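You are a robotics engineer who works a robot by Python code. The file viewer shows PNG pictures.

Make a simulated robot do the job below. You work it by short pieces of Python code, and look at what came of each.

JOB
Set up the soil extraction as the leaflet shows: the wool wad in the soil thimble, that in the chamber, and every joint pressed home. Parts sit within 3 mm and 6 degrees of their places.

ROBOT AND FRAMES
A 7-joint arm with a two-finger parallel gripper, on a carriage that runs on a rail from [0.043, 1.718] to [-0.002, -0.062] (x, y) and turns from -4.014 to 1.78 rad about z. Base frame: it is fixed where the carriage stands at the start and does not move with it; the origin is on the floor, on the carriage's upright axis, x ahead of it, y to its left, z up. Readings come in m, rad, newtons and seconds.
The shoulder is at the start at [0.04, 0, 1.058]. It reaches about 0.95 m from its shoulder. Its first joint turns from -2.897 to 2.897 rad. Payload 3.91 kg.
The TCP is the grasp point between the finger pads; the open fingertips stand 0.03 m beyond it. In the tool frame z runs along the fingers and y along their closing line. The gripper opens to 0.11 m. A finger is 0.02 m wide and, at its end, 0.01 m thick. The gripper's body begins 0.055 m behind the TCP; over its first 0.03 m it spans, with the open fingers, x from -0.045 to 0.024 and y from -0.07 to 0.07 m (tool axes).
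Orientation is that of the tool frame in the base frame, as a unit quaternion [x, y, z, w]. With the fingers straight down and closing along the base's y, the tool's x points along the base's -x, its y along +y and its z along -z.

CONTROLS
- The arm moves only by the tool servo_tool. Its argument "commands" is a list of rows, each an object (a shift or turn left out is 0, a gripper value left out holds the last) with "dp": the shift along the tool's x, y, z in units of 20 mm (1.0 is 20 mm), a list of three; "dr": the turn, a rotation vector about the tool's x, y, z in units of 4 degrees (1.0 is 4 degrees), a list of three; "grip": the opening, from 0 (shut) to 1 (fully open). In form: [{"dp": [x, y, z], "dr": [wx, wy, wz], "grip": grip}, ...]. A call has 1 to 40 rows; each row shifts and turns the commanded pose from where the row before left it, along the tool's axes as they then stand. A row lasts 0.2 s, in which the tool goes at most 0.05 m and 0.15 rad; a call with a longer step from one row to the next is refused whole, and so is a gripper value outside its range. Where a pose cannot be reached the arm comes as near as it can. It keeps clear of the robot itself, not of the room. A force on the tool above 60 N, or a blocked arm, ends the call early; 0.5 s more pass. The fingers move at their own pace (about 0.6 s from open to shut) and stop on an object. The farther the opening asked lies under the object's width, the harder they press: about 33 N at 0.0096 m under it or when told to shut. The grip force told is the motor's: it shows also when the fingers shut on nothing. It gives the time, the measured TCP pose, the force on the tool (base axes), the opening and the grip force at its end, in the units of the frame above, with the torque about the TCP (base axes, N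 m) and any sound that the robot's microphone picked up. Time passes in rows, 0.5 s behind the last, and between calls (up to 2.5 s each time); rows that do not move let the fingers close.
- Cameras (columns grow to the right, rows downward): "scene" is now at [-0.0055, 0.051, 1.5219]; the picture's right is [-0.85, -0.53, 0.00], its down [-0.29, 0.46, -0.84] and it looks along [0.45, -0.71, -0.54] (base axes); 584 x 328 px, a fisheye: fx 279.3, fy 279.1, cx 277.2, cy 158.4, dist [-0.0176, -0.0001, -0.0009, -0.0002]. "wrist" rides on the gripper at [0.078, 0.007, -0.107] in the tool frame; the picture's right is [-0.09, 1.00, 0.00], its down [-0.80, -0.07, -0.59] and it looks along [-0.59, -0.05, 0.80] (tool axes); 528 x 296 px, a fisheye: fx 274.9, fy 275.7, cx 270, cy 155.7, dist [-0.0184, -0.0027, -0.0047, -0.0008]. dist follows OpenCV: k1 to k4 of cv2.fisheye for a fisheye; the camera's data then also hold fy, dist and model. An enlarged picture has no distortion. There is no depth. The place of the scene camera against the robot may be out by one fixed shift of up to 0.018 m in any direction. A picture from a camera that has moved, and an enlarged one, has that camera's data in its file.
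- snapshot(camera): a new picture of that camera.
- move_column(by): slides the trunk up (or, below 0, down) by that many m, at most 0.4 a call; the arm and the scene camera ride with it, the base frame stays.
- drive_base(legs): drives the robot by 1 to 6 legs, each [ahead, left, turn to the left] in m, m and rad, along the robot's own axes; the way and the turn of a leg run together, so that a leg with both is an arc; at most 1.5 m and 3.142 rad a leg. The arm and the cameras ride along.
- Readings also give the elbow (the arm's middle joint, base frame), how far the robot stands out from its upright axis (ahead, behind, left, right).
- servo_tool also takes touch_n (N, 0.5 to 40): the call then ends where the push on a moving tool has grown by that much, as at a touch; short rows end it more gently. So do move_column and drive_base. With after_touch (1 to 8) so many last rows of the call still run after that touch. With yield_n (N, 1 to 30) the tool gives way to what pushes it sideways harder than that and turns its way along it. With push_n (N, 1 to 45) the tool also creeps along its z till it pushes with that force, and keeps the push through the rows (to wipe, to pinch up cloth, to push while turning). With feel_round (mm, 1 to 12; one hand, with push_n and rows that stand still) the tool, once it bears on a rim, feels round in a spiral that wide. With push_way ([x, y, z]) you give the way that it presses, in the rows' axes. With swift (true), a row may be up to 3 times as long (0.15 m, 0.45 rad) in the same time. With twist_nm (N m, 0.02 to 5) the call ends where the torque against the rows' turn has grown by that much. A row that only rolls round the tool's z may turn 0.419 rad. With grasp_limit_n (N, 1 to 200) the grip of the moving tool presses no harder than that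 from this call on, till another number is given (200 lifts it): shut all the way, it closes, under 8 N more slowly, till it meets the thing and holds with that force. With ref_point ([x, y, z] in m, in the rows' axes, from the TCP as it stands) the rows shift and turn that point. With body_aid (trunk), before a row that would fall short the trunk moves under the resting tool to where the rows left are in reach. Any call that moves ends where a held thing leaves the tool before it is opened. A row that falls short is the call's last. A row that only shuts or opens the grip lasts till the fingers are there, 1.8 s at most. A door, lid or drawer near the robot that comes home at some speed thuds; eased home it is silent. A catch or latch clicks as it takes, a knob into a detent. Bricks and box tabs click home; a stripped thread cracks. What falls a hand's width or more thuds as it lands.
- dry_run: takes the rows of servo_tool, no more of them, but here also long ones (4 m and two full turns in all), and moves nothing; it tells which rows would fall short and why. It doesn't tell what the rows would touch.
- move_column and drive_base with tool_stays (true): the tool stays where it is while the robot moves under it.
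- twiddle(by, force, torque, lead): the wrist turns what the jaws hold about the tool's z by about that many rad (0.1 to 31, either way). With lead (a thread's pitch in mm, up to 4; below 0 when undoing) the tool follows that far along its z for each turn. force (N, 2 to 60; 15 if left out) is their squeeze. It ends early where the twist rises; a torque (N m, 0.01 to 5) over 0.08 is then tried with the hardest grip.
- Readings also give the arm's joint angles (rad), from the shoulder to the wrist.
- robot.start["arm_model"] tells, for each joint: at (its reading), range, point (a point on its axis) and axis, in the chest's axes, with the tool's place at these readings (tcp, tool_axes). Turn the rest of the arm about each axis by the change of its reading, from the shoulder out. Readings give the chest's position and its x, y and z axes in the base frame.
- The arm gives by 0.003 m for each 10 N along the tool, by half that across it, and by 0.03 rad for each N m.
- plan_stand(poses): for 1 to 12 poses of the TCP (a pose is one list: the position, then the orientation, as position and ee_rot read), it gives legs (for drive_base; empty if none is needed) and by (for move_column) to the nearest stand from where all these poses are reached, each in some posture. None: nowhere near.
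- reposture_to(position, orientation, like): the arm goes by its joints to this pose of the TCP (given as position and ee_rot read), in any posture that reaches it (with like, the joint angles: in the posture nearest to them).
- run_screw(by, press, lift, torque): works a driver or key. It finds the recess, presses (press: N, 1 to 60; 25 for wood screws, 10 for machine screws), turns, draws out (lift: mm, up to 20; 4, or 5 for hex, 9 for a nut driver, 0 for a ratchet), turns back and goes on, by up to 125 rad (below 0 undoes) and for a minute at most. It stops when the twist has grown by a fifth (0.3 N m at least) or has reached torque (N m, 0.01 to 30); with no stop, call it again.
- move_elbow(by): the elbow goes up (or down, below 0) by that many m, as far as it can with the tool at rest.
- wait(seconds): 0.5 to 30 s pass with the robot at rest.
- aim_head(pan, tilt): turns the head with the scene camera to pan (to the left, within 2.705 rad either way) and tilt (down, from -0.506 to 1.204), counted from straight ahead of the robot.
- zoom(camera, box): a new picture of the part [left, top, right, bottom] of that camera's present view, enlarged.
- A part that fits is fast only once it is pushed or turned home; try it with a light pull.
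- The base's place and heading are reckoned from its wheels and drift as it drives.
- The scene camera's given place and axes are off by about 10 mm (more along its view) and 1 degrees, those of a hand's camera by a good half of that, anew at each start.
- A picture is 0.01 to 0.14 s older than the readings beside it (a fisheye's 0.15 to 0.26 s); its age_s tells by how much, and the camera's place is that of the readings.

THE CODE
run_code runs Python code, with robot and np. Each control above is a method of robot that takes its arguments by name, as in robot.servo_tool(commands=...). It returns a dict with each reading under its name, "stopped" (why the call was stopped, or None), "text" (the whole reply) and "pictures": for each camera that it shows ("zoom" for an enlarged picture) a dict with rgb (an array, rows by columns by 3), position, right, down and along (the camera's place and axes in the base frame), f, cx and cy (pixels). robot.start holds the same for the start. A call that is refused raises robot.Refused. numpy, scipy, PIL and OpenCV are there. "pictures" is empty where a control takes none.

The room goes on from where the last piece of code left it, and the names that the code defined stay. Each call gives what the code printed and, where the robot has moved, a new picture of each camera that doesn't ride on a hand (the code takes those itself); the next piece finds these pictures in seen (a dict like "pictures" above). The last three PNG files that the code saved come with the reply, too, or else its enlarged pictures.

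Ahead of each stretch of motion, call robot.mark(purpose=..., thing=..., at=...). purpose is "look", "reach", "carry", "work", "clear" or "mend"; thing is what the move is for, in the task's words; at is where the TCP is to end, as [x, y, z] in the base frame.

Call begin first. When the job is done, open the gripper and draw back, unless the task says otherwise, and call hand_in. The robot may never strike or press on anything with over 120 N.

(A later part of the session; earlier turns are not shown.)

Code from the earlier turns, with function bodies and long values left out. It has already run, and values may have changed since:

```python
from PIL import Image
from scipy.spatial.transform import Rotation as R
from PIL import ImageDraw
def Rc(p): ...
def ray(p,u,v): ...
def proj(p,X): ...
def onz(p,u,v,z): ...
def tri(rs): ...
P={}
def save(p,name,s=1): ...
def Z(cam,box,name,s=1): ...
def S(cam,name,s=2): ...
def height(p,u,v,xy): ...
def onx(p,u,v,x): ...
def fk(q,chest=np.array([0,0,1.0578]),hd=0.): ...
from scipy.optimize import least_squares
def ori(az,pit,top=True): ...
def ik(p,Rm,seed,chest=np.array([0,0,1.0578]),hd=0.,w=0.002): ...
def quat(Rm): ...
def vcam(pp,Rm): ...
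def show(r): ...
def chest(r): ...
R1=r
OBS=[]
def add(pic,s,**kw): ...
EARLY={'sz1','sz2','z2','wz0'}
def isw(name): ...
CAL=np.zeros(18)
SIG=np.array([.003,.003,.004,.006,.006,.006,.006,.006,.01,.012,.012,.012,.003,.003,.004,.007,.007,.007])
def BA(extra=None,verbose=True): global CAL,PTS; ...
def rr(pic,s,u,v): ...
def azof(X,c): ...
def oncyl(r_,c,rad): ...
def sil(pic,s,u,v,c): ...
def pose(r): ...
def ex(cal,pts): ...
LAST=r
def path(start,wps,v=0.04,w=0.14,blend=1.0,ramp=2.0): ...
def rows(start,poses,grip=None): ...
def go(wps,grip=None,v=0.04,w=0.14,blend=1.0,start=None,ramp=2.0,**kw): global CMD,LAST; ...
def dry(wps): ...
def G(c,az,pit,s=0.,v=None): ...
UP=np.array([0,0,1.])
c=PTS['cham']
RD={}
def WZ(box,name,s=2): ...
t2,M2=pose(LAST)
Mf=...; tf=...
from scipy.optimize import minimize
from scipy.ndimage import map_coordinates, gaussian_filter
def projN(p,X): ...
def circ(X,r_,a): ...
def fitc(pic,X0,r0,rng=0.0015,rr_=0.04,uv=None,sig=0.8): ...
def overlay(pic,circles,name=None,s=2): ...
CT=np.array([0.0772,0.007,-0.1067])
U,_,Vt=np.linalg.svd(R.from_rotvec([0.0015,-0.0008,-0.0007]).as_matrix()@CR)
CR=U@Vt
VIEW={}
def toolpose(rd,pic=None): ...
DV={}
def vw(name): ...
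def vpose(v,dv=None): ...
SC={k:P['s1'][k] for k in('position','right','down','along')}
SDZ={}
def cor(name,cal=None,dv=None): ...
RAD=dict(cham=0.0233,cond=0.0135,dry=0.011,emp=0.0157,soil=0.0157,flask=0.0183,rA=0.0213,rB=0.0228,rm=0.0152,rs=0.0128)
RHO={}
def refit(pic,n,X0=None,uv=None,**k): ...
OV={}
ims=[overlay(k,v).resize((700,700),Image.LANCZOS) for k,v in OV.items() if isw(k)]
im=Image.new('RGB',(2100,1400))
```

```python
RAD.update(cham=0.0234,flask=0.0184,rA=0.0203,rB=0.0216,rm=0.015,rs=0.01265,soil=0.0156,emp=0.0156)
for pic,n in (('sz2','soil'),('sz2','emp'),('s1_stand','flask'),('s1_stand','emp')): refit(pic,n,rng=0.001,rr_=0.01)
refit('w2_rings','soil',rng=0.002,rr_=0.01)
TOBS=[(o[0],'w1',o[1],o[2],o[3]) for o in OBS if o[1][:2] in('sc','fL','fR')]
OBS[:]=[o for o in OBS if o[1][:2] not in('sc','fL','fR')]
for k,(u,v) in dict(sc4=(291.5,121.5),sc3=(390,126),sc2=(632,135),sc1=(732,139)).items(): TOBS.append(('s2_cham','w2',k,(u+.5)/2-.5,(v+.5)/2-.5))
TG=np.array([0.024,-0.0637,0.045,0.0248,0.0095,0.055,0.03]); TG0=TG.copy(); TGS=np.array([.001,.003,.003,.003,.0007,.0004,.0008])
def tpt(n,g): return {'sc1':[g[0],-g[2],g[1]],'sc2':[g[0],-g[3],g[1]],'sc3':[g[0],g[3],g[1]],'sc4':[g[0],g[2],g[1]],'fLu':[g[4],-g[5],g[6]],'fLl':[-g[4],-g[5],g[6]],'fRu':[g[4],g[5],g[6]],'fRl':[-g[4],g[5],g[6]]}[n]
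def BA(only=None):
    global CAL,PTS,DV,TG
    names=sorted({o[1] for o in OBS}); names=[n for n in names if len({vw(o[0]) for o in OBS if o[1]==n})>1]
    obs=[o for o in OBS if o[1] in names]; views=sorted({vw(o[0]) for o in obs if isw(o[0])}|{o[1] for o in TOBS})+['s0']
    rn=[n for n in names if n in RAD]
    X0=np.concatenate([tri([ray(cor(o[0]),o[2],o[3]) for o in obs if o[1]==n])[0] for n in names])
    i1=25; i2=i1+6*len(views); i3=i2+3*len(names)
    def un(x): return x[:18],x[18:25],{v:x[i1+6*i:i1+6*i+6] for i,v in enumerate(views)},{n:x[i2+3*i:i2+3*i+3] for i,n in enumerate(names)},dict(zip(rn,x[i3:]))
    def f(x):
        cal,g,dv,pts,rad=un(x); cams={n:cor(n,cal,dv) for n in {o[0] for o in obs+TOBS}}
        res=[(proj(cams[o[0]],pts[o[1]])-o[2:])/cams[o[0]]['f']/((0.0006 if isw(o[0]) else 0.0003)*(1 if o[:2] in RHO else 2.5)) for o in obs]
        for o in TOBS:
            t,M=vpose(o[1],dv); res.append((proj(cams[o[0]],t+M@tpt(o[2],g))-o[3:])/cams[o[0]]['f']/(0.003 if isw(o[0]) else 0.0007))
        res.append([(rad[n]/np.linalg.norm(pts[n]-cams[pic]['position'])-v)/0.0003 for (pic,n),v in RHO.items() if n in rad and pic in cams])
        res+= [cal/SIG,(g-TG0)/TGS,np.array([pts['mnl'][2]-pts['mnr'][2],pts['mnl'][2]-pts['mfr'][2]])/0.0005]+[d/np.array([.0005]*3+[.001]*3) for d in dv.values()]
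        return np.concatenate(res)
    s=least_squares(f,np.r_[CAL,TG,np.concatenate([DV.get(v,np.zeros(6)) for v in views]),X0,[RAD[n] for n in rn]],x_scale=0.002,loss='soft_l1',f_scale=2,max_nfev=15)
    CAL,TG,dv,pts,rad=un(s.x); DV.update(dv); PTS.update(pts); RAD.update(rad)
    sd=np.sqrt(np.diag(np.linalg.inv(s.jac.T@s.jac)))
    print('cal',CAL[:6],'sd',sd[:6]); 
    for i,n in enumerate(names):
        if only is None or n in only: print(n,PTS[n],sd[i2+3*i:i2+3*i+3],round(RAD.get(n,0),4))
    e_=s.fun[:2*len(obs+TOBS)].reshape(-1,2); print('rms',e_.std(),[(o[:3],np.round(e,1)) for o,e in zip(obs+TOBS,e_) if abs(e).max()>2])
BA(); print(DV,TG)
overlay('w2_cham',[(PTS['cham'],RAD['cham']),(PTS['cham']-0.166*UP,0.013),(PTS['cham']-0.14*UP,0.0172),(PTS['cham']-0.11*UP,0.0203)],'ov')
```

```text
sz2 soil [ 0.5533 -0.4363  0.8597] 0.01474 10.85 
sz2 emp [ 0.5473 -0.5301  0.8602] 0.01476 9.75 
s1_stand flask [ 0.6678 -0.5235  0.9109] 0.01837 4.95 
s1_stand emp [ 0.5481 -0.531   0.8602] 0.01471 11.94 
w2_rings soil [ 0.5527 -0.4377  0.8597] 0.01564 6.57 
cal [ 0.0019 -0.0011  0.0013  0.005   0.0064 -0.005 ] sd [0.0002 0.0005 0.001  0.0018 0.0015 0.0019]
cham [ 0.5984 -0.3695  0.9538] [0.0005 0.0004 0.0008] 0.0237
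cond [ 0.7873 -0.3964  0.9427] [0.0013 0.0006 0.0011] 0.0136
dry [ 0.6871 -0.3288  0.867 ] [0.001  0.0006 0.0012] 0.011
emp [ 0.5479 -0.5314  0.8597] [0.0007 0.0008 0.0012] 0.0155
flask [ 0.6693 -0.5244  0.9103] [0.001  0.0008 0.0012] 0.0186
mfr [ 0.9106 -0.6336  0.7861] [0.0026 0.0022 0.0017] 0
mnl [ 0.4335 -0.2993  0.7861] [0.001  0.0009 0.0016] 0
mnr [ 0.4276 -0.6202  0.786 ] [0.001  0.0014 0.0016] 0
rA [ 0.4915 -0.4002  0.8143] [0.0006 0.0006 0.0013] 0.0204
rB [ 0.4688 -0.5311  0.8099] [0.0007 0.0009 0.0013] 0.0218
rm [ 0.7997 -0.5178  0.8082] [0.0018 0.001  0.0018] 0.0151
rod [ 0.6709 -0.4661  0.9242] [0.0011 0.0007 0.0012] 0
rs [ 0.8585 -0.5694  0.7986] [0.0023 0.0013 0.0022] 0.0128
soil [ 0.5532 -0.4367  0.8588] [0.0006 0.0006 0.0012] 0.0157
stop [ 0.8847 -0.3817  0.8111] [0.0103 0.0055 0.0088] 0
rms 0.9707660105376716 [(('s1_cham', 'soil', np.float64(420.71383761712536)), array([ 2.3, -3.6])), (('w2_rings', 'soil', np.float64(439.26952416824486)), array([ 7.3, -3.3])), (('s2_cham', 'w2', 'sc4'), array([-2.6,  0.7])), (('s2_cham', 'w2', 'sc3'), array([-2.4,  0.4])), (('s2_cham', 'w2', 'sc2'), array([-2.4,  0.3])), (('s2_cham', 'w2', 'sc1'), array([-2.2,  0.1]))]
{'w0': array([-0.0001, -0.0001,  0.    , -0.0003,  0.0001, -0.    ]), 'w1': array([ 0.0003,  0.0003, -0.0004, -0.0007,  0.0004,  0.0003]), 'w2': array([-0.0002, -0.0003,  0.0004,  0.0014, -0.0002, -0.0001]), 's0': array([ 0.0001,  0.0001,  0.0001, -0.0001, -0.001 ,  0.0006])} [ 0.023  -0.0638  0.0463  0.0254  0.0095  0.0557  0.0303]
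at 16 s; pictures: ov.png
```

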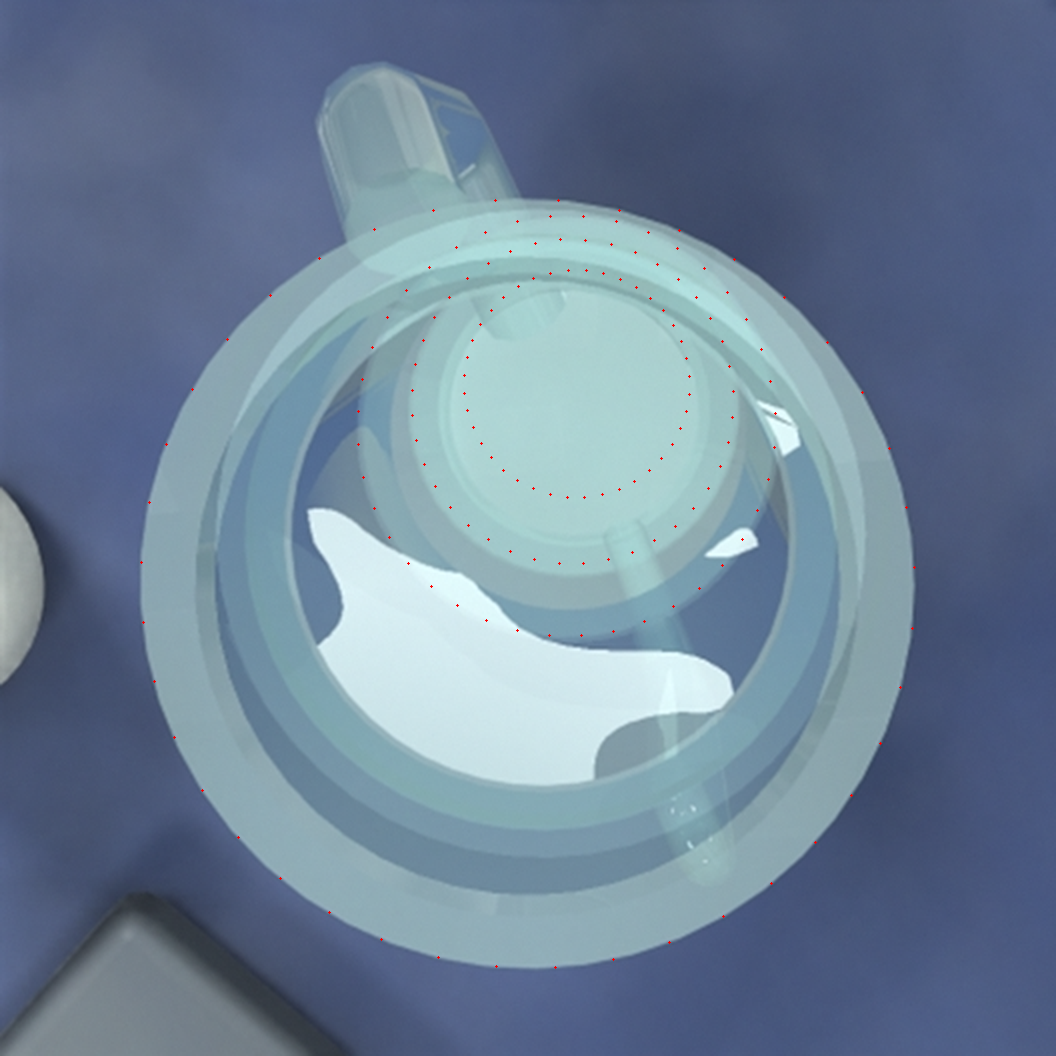

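```python
for key in (('w2_rings','soil'),): 
    OBS[:]=[o for o in OBS if o[:2]!=key]; RHO.pop(key,None)
for key in (('sz2','soil'),('sz2','emp'),('s1_stand','emp'),('s1_cham','soil')): RHO.pop(key,None)
_cor=cor
FS=np.zeros(2)
def cor(name,cal=None,dv=None):
    p=_cor(name,cal,dv); d=(DV if dv is None else dv).get('fs',np.zeros(6)); k=1+d[0 if isw(name) else 1]*15
    p['f']=p['f']*k
    if 'fy' in p: p['fy']=p['fy']*k
    return p
import inspect
def BA(only=None):
    global CAL,PTS,DV,TG
    names=sorted({o[1] for o in OBS}); names=[n for n in names if len({vw(o[0]) for o in OBS if o[1]==n})>1]
    obs=[o for o in OBS if o[1] in names]; views=sorted({vw(o[0]) for o in obs if isw(o[0])}|{o[1] for o in TOBS})+['s0','fs']
    rn=[n for n in names if n in RAD and any(k[1]==n for k in RHO)]
    X0=np.concatenate([tri([ray(cor(o[0]),o[2],o[3]) for o in obs if o[1]==n])[0] for n in names])
    i1=25; i2=i1+6*len(views); i3=i2+3*len(names)
    def un(x): return x[:18],x[18:25],{v:x[i1+6*i:i1+6*i+6] for i,v in enumerate(views)},{n:x[i2+3*i:i2+3*i+3] for i,n in enumerate(names)},dict(zip(rn,x[i3:]))
    def f(x):
        cal,g,dv,pts,rad=un(x); cams={n:cor(n,cal,dv) for n in {o[0] for o in obs+TOBS}}
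        res=[(proj(cams[o[0]],pts[o[1]])-o[2:])/cams[o[0]]['f']/((0.0006 if isw(o[0]) else 0.0003)*(1 if o[:2] in RHO else 2.5)) for o in obs]
        for o in TOBS:
            t,M=vpose(o[1],dv); res.append((proj(cams[o[0]],t+M@tpt(o[2],g))-o[3:])/cams[o[0]]['f']/(0.003 if isw(o[0]) else 0.0012))
        res.append([(rad[n]/np.linalg.norm(pts[n]-cams[pic]['position'])-v*FK_.get((pic,n),P[pic]['f'])/cams[pic]['f'])/0.0003 for (pic,n),v in RHO.items() if n in rad and pic in cams])
        res+= [cal/SIG,(g-TG0)/TGS,np.array([pts['mnl'][2]-pts['mnr'][2],pts['mnl'][2]-pts['mfr'][2]])/0.0005]+[d/np.array([.0005]*3+[.001]*3) for d in dv.values()]
        return np.concatenate(res)
    s=least_squares(f,np.r_[CAL,TG,np.concatenate([DV.get(v,np.zeros(6)) for v in views]),X0,[RAD[n] for n in rn]],x_scale=0.002,loss='soft_l1',f_scale=2,max_nfev=15)
    CAL,TG,dv,pts,rad=un(s.x); DV.update(dv); PTS.update(pts); RAD.update(rad)
    sd=np.sqrt(np.diag(np.linalg.inv(s.jac.T@s.jac)))
    print('cal',CAL[:6],'sd',sd[:6],'fs',DV['fs'][:2]*15); 
    for i,n in enumerate(names):
        if only is None or n in only: print(n,PTS[n],sd[i2+3*i:i2+3*i+3],round(RAD.get(n,0),4))
    e_=s.fun[:2*len(obs+TOBS)].reshape(-1,2); print('rms',e_.std(),[(o[:2],np.round(e,1)) for o,e in zip(obs+TOBS,e_) if abs(e).max()>2])
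FK_={}
_refit=refit
def refit(pic,n,*a,**k):
    FK_[pic,n]=cor(pic)['f']; return _refit(pic,n,*a,**k)
BA(); print(DV,TG)
p=cor('w2_cham')
a=onz(p,370/2,85/2,0.906); b=onz(p,708/2,868/2,0.913); d=a-b
print(np.degrees(np.arctan2(d[1],d[0])),azof(a,PTS['cham']),azof(b,PTS['cham']),azof(PTS['rod'],PTS['flask']),azof(PTS['mnl'],PTS['mnr']))
print(fitc('w2_cham',PTS['cham'],0.0202,rr_=0.02),fitc('w2_cham',PTS['cham']-0.026*UP,0.0175,rr_=0.03),fitc('w2_cham',PTS['cham']-0.026*UP,0.0205,rr_=0.03))
```

```text
cal [ 0.0019 -0.0014  0.0017  0.0034  0.0047 -0.0033] sd [0.0002 0.0006 0.0011 0.0021 0.0015 0.0019] fs [0.002  0.0004]
cham [ 0.5982 -0.3695  0.9536] [0.0005 0.0004 0.0009] 0.0236
cond [ 0.7871 -0.3962  0.9415] [0.0015 0.0007 0.0013] 0.0136
dry [ 0.6867 -0.3285  0.8665] [0.001  0.0006 0.0014] 0.011
emp [ 0.5476 -0.5307  0.8592] [0.0009 0.0009 0.0016] 0.0156
flask [ 0.6692 -0.5239  0.9091] [0.0012 0.0009 0.0014] 0.0186
mfr [ 0.9074 -0.6297  0.7861] [0.0028 0.0027 0.0018] 0
mnl [ 0.4335 -0.2995  0.7861] [0.001  0.0009 0.0017] 0
mnr [ 0.4275 -0.6198  0.7861] [0.0011 0.0016 0.0017] 0
rA [ 0.4916 -0.4004  0.8138] [0.0006 0.0006 0.0014] 0.0204
rB [ 0.4688 -0.531   0.8097] [0.0008 0.001  0.0015] 0.0218
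rm [ 0.7999 -0.5171  0.8061] [0.0021 0.0011 0.0022] 0.0151
rod [ 0.6707 -0.4657  0.9233] [0.0012 0.0007 0.0013] 0
rs [ 0.8592 -0.5689  0.7957] [0.0028 0.0014 0.0027] 0.0128
soil [ 0.5532 -0.4358  0.858 ] [0.0007 0.0006 0.0014] 0.0157
stop [ 0.8832 -0.3803  0.8106] [0.0104 0.0055 0.0089] 0
rms 0.46354392723113064 [(('s2_cham', 'w2'), array([-2.1,  0.4])), (('s2_cham', 'w2'), array([-2.2,  0.3]))]
{'w0': array([-0.0001, -0.0001, -0.    , -0.0003,  0.0003,  0.0002]), 'w1': array([ 0.0003,  0.0001, -0.0003, -0.0002,  0.0003,  0.0001]), 'w2': array([-0.0002, -0.0001,  0.0004,  0.0006, -0.0003, -0.0002]), 's0': array([ 0.0001,  0.    ,  0.0001, -0.0003, -0.0005,  0.0003]), 'fs': array([ 0.0001,  0.    , -0.    ,  0.    ,  0.    , -0.    ])} [ 0.0235 -0.0636  0.0458  0.0251  0.0094  0.0555  0.0303]
154.40639017782155 (np.float64(153.78176104646226), np.float64(0.033589754368065924), np.float64(0.906)) (np.float64(-24.88805949617263), np.float64(0.029737430456316154), np.float64(0.913)) (np.float64(88.59851452565863), np.float64(0.058231952053035434), np.float64(0.9233410864932613)) (np.float64(88.9354869911511), np.float64(0.3203638597711109), np.float64(0.7861036952838127))
(array([ 0.5982, -0.3696,  0.9536]), np.float64(0.02021894723831605), np.float64(4.084455995318083)) (array([ 0.5983, -0.3697,  0.9276]), np.float64(0.017298949498640723), np.float64(6.104212871452879)) (array([ 0.5983, -0.3697,  0.9276]), np.float64(0.02055099153409616), np.float64(3.8023347332856514))
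at 16 s; pictures: none, as the robot has not moved
```

```python
c=PTS['cham'].copy()
def est(): return toolpose(LAST)
def run(rs,**kw):
    global LAST
    LAST=robot.servo_tool(commands=rs,**kw); show(LAST); return LAST
st=est(); tgt=G(c-0.014*UP,135,67,.012)
rs=rows(st,path(st,[tgt],v=0.02))+[{'grip':0.0}]
run(rs,grasp_limit_n=30)
t,M=est(); print(t-tgt[0],np.degrees(R.from_matrix(M@tgt[1].T).as_rotvec()))
def look(name,box=None,sub='a'):
    S('wrist',name); VIEW[name]=toolpose(LAST,P[name]); RD[name]=LAST
    if box is not None: WZ(box,name+'_'+sub)
def around(name,X,rad,sub,cam='wrist'):
    p=cor(name if cam=='wrist' else 's1'); 
    if cam!='wrist': p['position']=p['position']+[0,0,SDZ.get(name,0)]
    u,v=proj(p,X); h=max(rad/np.linalg.norm(X-p['position'])*p['f'],25); Wd,Hd=(528,296) if cam=='wrist' else (584,328)
    Z(cam,[max(0,u-h),max(0,v-h),min(Wd,u+h),min(Hd,v+h)],name+'_'+sub,2); return name+'_'+sub
look('w3'); around('w3',c,0.032,'cham')
print(fitc('w3_cham',c,0.0236),fitc('w3_cham',c-0.026*UP,0.0173,rr_=0.02),fitc('w3_cham',c-0.11*UP,0.0203,rr_=0.02),fitc('w2_cham',c-0.11*UP,0.0203,rr_=0.02))
```

```text
t 18.4 stop None p [0.6012, -0.3738, 0.95] F [0.4, -0.6, 0.1] T [0.0, -0.01, -0.01] open 0.0451 33.3 q [-0.12, 1.14, 0.223, 0.674, -0.075, 1.724, 0.339] chest [-0.0024, -0.0556, 1.0584]
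   > joints allow a turn about the tool's z of: [2.793, -3.491]
[-0.0009 -0.0002 -0.0009] [0.0035 0.1272 0.4904]
(array([ 0.5971, -0.3701,  0.9536]), np.float64(0.023694473434467886), np.float64(7.778513077028167)) (array([ 0.5971, -0.3701,  0.9276]), np.float64(0.017360727676234495), np.float64(6.070891799845748)) (array([ 0.5967, -0.3698,  0.8436]), np.float64(0.020678109934533853), np.float64(4.395306959295494)) (array([ 0.5986, -0.37  ,  0.8436]), np.float64(0.020471631868620794), np.float64(4.175701640517218))
at 18 s; pictures: scene, w3.png, w3_cham.png
```

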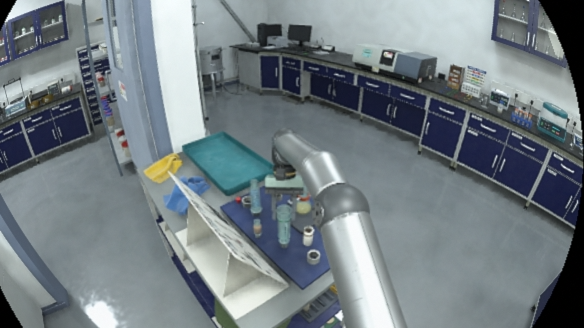

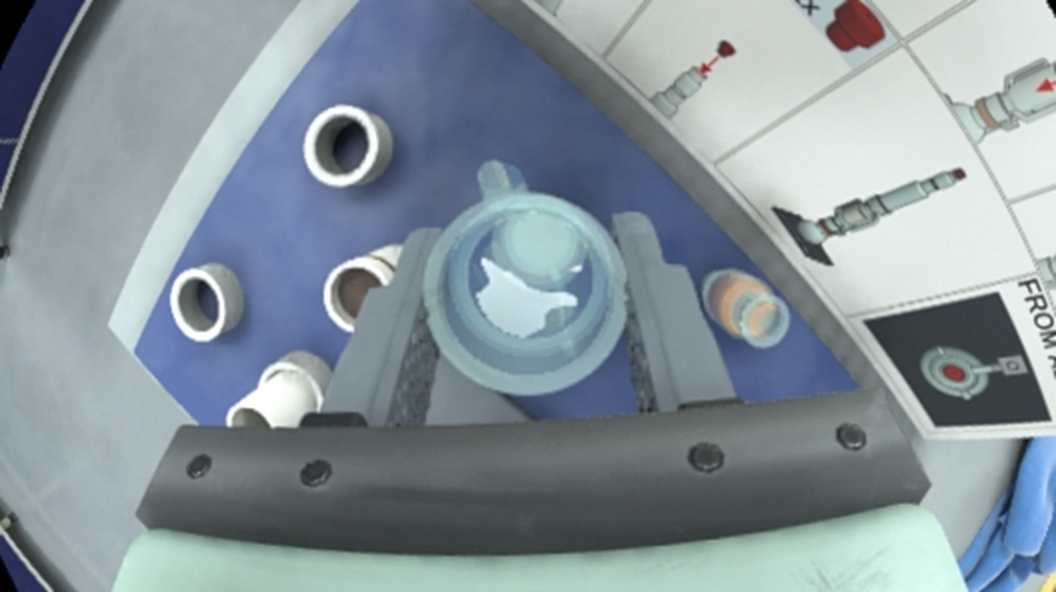

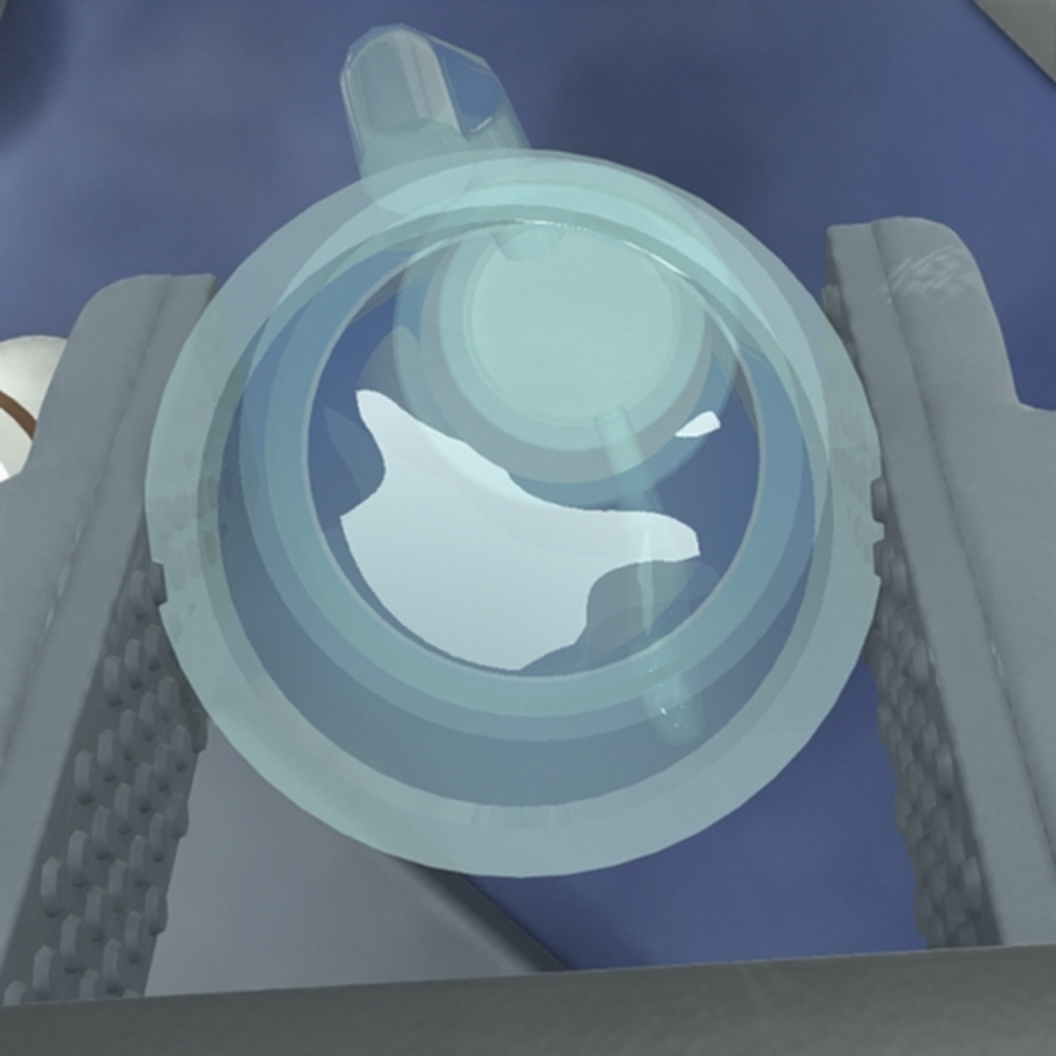

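```python
for n in ('dry','rA','rB'):
    refit(around('w3',PTS[n],0.035,n),n,rng=0.002,rr_=0.02)
t,M=vpose('w3')
HELD=(M.T@(np.array([0.5971,-0.3701,0.9536])-t),M.T)   # part top centre and part axes in the tool frame
def H(top,yaw,v=None):
    Mt=R.from_euler('z',yaw,degrees=True).as_matrix()@HELD[1].T
    return (np.array(top)-Mt@HELD[0],Mt)+((v,) if v else ())
LC=0.1675; f_=PTS['flask']
wps=[H([0.5971,-0.3701,0.99],-3,0.025),H([0.595,-0.39,1.06],-50),H([0.605,-0.47,f_[2]+LC+0.02],-120),H([f_[0]-0.042,f_[1]+0.016,f_[2]+LC+0.016],-155.6)]
dry(wps+[H(f_+UP*(LC+0.01),-155.6),H(f_+UP*(LC-0.035),-155.6)])
```

```text
w3_dry dry [ 0.6857 -0.3294  0.8665] 0.01114 7.81 
w3_rA rA [ 0.4894 -0.4004  0.8138] 0.02039 11.37 
w3_rB rB [ 0.4661 -0.531   0.8097] 0.02172 11.66 
every row is in reach
at 18 s; pictures: scene, w3_dry.png, w3_rA.png, w3_rB.png
```

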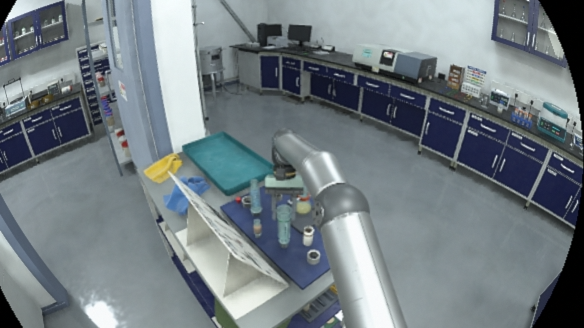

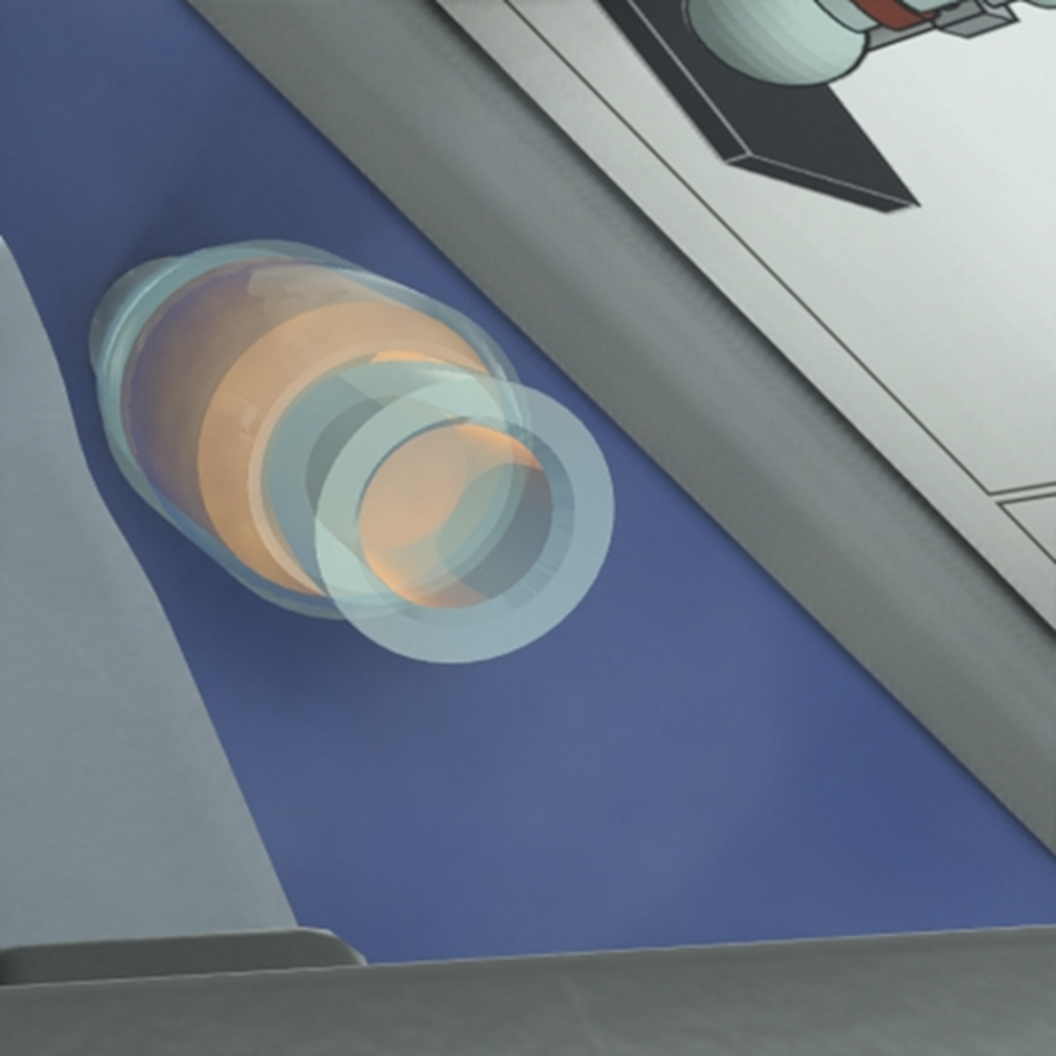

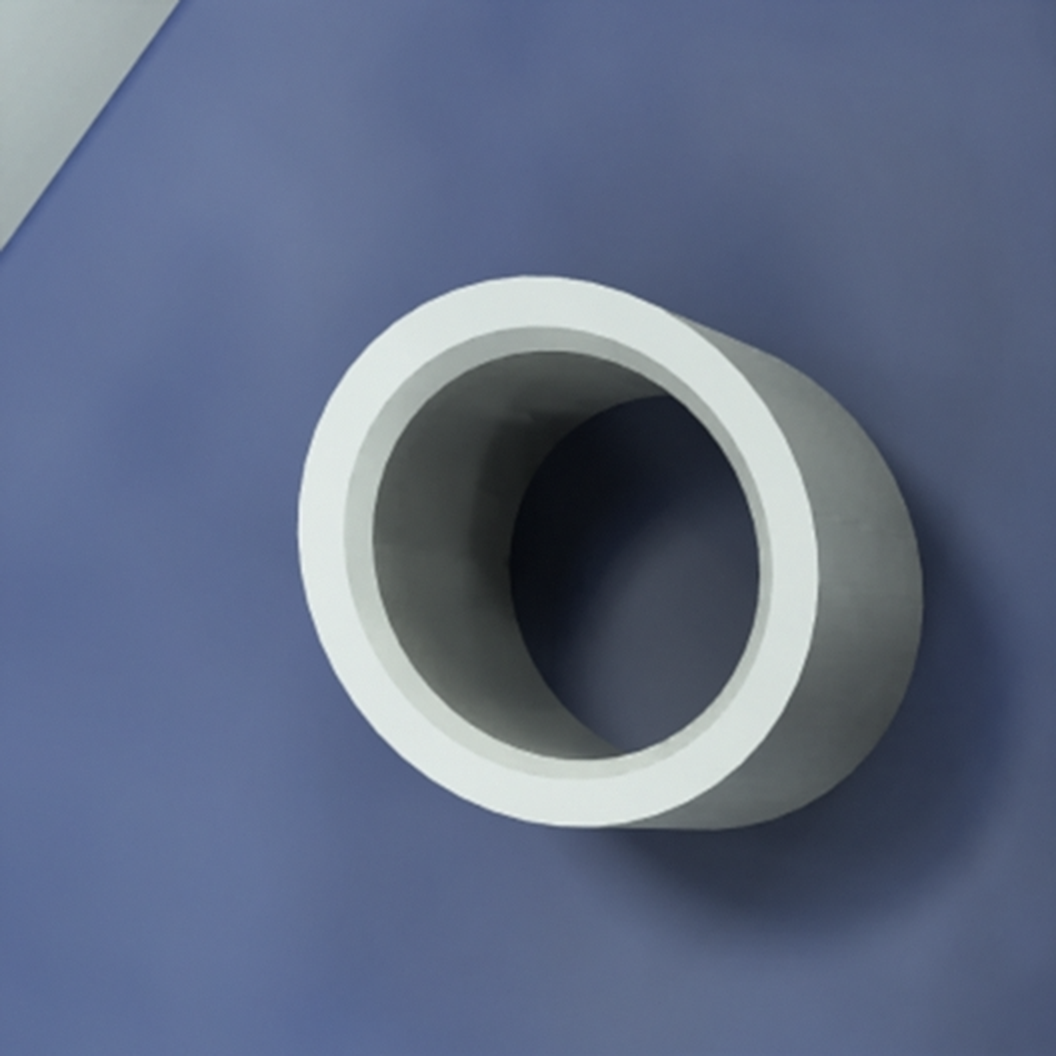

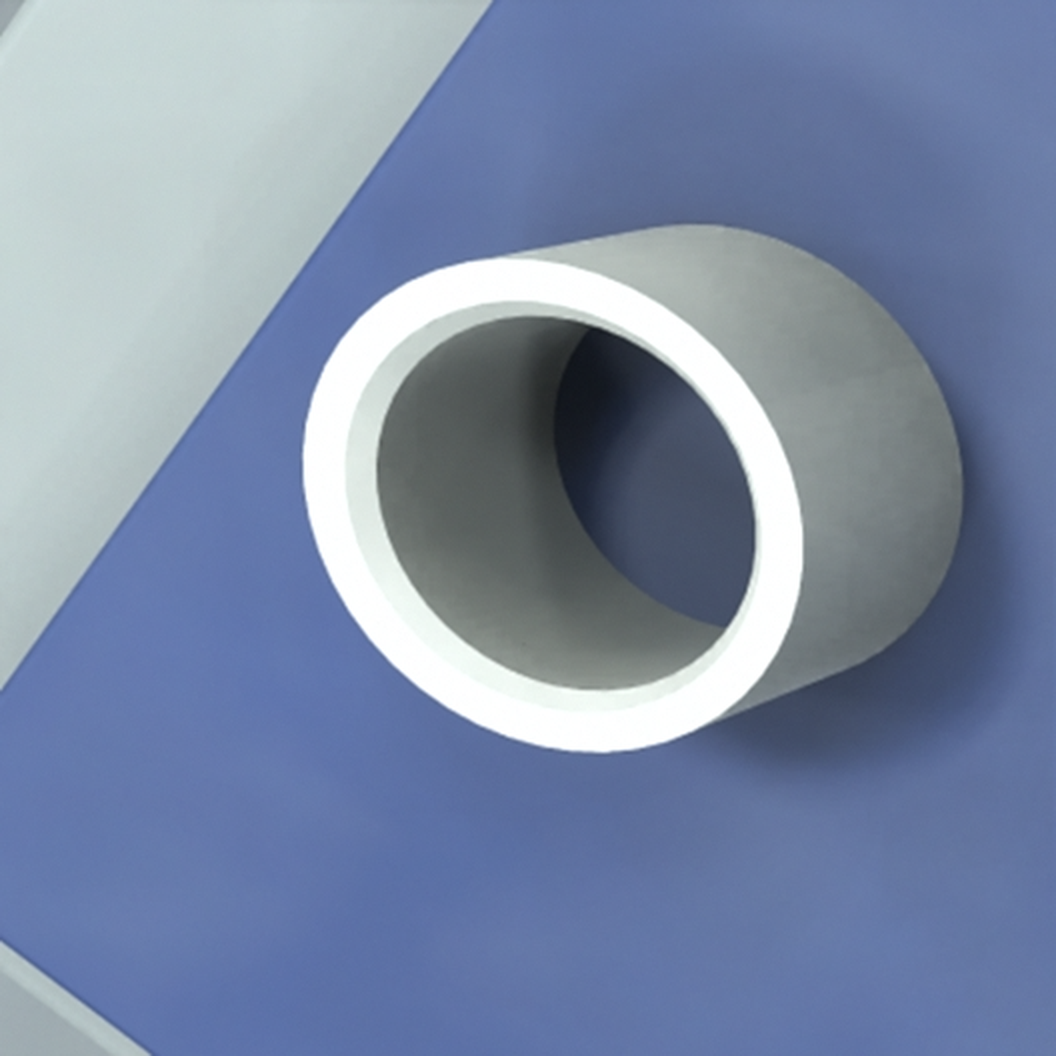

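```python
def go(wps,grip=None,v=0.04,w=0.14,blend=1.0,start=None,ramp=2.0,pre=(),post=(),**kw):
    global CMD
    st=start or est(); ps=path(st,wps,v,w,blend,ramp); rs=list(pre)+rows(st,ps,grip)+list(post)
    assert len(rs)<=40,len(rs)
    run(rs,**kw); CMD=ps[-1]
    t,M=est(); print('   rows',len(rs),'err',t-CMD[0],np.degrees(R.from_matrix(M@CMD[1].T).as_rotvec()).round(2))
robot.mark(purpose='carry',thing='chamber',at=H(f_+UP*(LC-0.025),-155.6)[0].tolist())
go(wps)
look('w4')
t,M=vpose('w4'); top=t+M@HELD[0]; ax=M@HELD[1]@UP; print('top',top,'ax',ax)
around('w4',top-0.03*UP,0.045,'cham'); around('w4',PTS['flask'],0.04,'flask')
print(fitc('w4_cham',top,0.0236),fitc('w4_cham',top-0.026*ax,0.0173,rr_=0.02),fitc('w4_cham',top-0.11*ax,0.0205,rr_=0.02))
refit('w4_flask','flask',rng=0.003,rr_=0.02)
```

```text
t 23.4 stop None p [0.6227, -0.5077, 1.0868] F [0.0, 0.0, -1.5] T [0.0, 0.01, 0.03] open 0.0451 32.9 q [-0.173, 0.789, -0.276, 0.972, 0.375, 1.042, 2.681] chest [-0.0022, -0.0556, 1.0584]
   > joints allow a turn about the tool's z of: [0.349, -6.283]
   rows 23 err [ 0.     -0.0007 -0.0013] [ 0.12  0.28 -0.24]
top [ 0.6281 -0.5085  1.0917] ax [ 0.0049 -0.0026  1.    ]
(array([ 0.628 , -0.5085,  1.0917]), np.float64(0.02369277325672587), np.float64(7.047964829895887)) (array([ 0.6279, -0.5084,  1.0657]), np.float64(0.01735542143802809), np.float64(6.4431194907242)) (array([ 0.6274, -0.508 ,  0.9817]), np.float64(0.020496700719179306), np.float64(3.58856913862984))
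w4_flask flask [ 0.6678 -0.5247  0.9091] 0.01857 6.36
at 23 s; pictures: scene, w4.png, w4_cham.png, w4_flask.png
```

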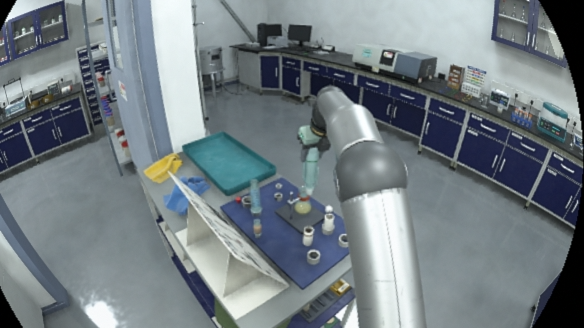

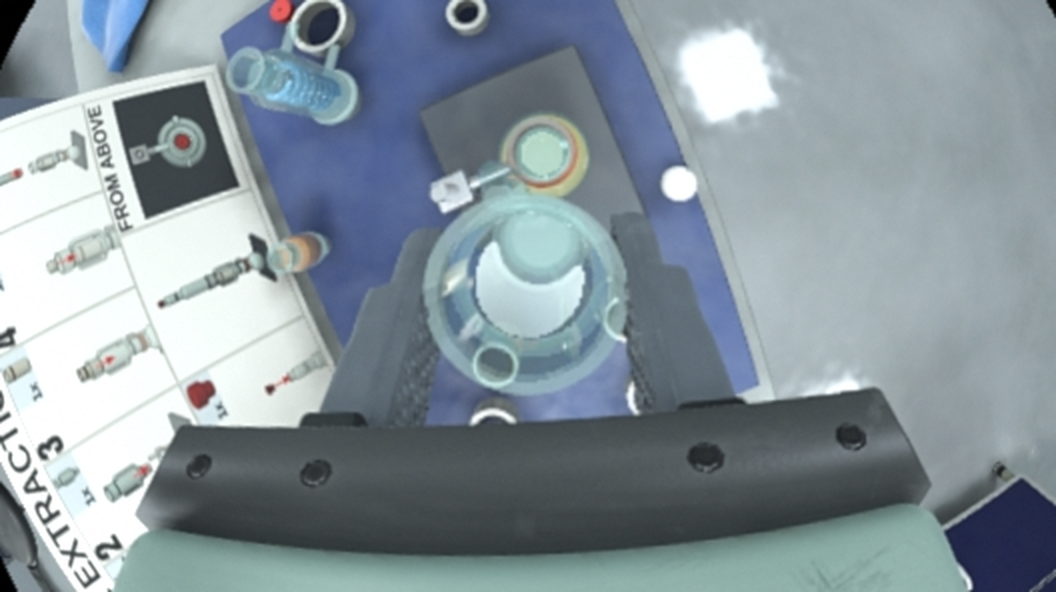

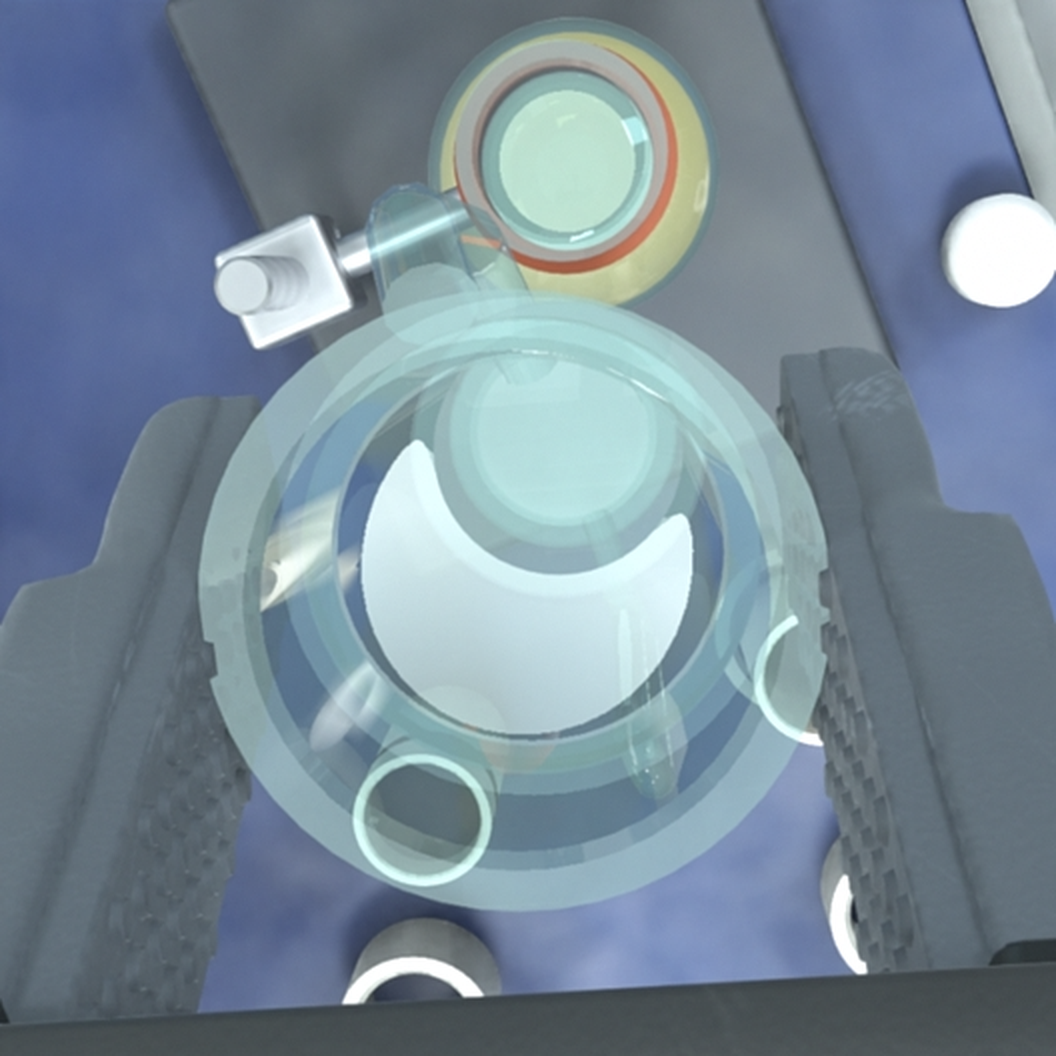

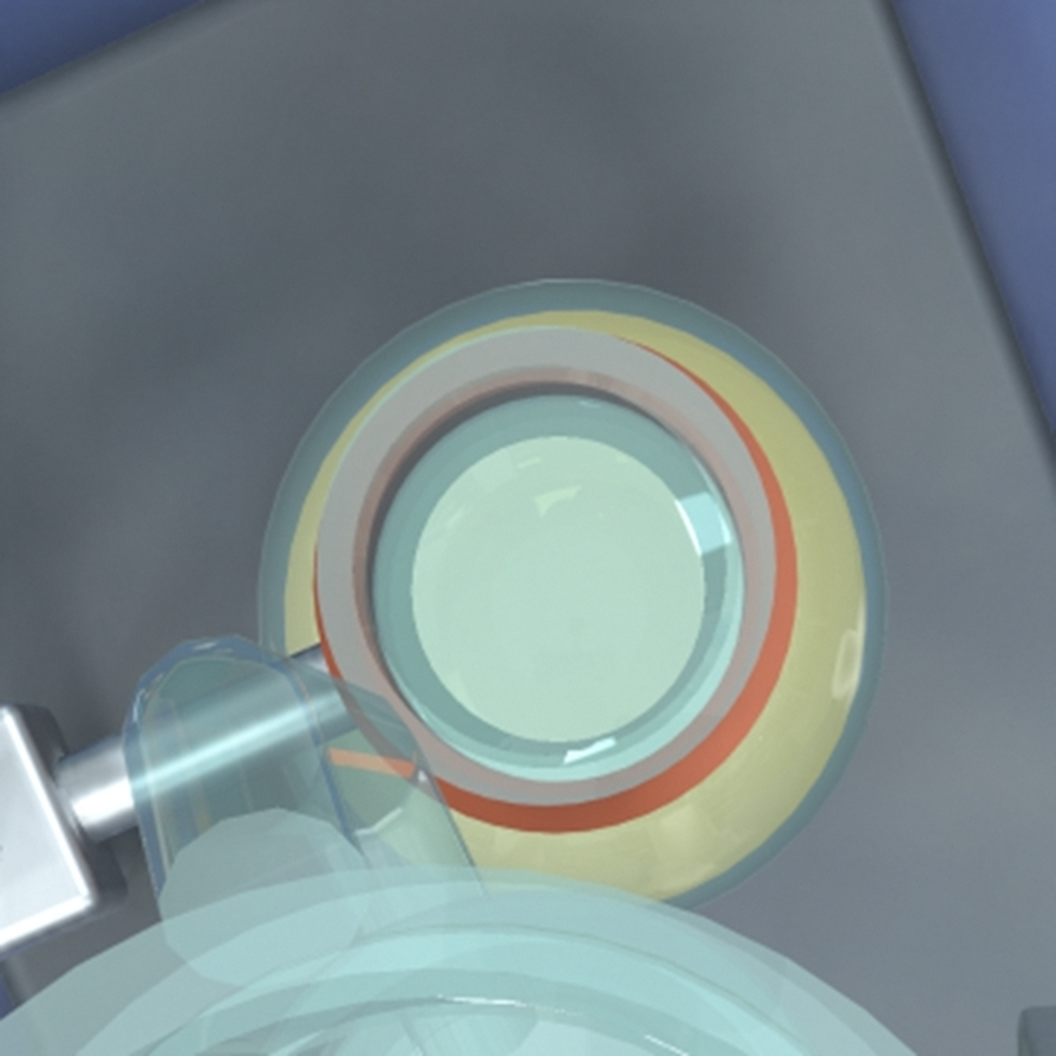

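```python
refit('w4_cham','soil',rng=0.003,rr_=0.01)
for n in ('dry','rm'):
    refit(around('w4',PTS[n],0.035,n),n,rng=0.003,rr_=0.02)
add('w4_cham',2,rod=(242,286))
WZ([108,0,186,70],'w4_cond'); refit('w4_cond','cond',rng=0.003,rr_=0.02)
WZ([312,65,366,119],'w4_wad')
Z('scene',[280,150,340,220],'s4_a',2)
BA()
```

```text
w4_cham soil [ 0.5534 -0.4356  0.858 ] 0.01558 9.49 
w4_dry dry [ 0.6874 -0.3298  0.8665] 0.01105 7.0 
w4_rm rm [ 0.798  -0.5195  0.8061] 0.01508 11.45 
w4_cond cond [ 0.7869 -0.3982  0.9415] 0.01355 6.98 
cal [ 0.0019 -0.0008  0.0019  0.005   0.0056 -0.0049] sd [0.0002 0.0005 0.0009 0.0016 0.0011 0.0018] fs [-0.0008 -0.0001]
cham [ 0.5976 -0.3699  0.9542] [0.0004 0.0003 0.0007] 0.0236
cond [ 0.7859 -0.3972  0.9429] [0.0008 0.0005 0.0009] 0.0136
dry [ 0.6863 -0.3294  0.8676] [0.0006 0.0004 0.0009] 0.0111
emp [ 0.5468 -0.5311  0.8602] [0.0007 0.0006 0.0013] 0.0155
flask [ 0.6679 -0.5244  0.9106] [0.0005 0.0005 0.0009] 0.0185
mfr [ 0.9075 -0.633   0.7869] [0.0022 0.002  0.0014] 0
mnl [ 0.4333 -0.2996  0.7869] [0.0009 0.0008 0.0013] 0
mnr [ 0.4268 -0.62    0.7869] [0.0008 0.0011 0.0013] 0
rA [ 0.4908 -0.4005  0.815 ] [0.0005 0.0004 0.001 ] 0.0204
rB [ 0.468  -0.5309  0.8108] [0.0006 0.0006 0.0011] 0.0217
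rm [ 0.7981 -0.5182  0.8084] [0.001  0.0007 0.0013] 0.0151
rod [ 0.6695 -0.4661  0.9247] [0.0006 0.0005 0.0009] 0
rs [ 0.8566 -0.5696  0.7989] [0.0015 0.001  0.0016] 0.0127
soil [ 0.5528 -0.4362  0.8585] [0.0004 0.0004 0.0009] 0.0157
stop [ 0.8824 -0.3821  0.8121] [0.0102 0.0055 0.0088] 0
rms 0.4985793848929518 [(('s2_cham', 'w2'), array([-2. ,  0.2])), (('s2_cham', 'w2'), array([-2.1,  0.1]))]
at 23 s; pictures: w4_cond.png, w4_wad.png, s4_a.png
```

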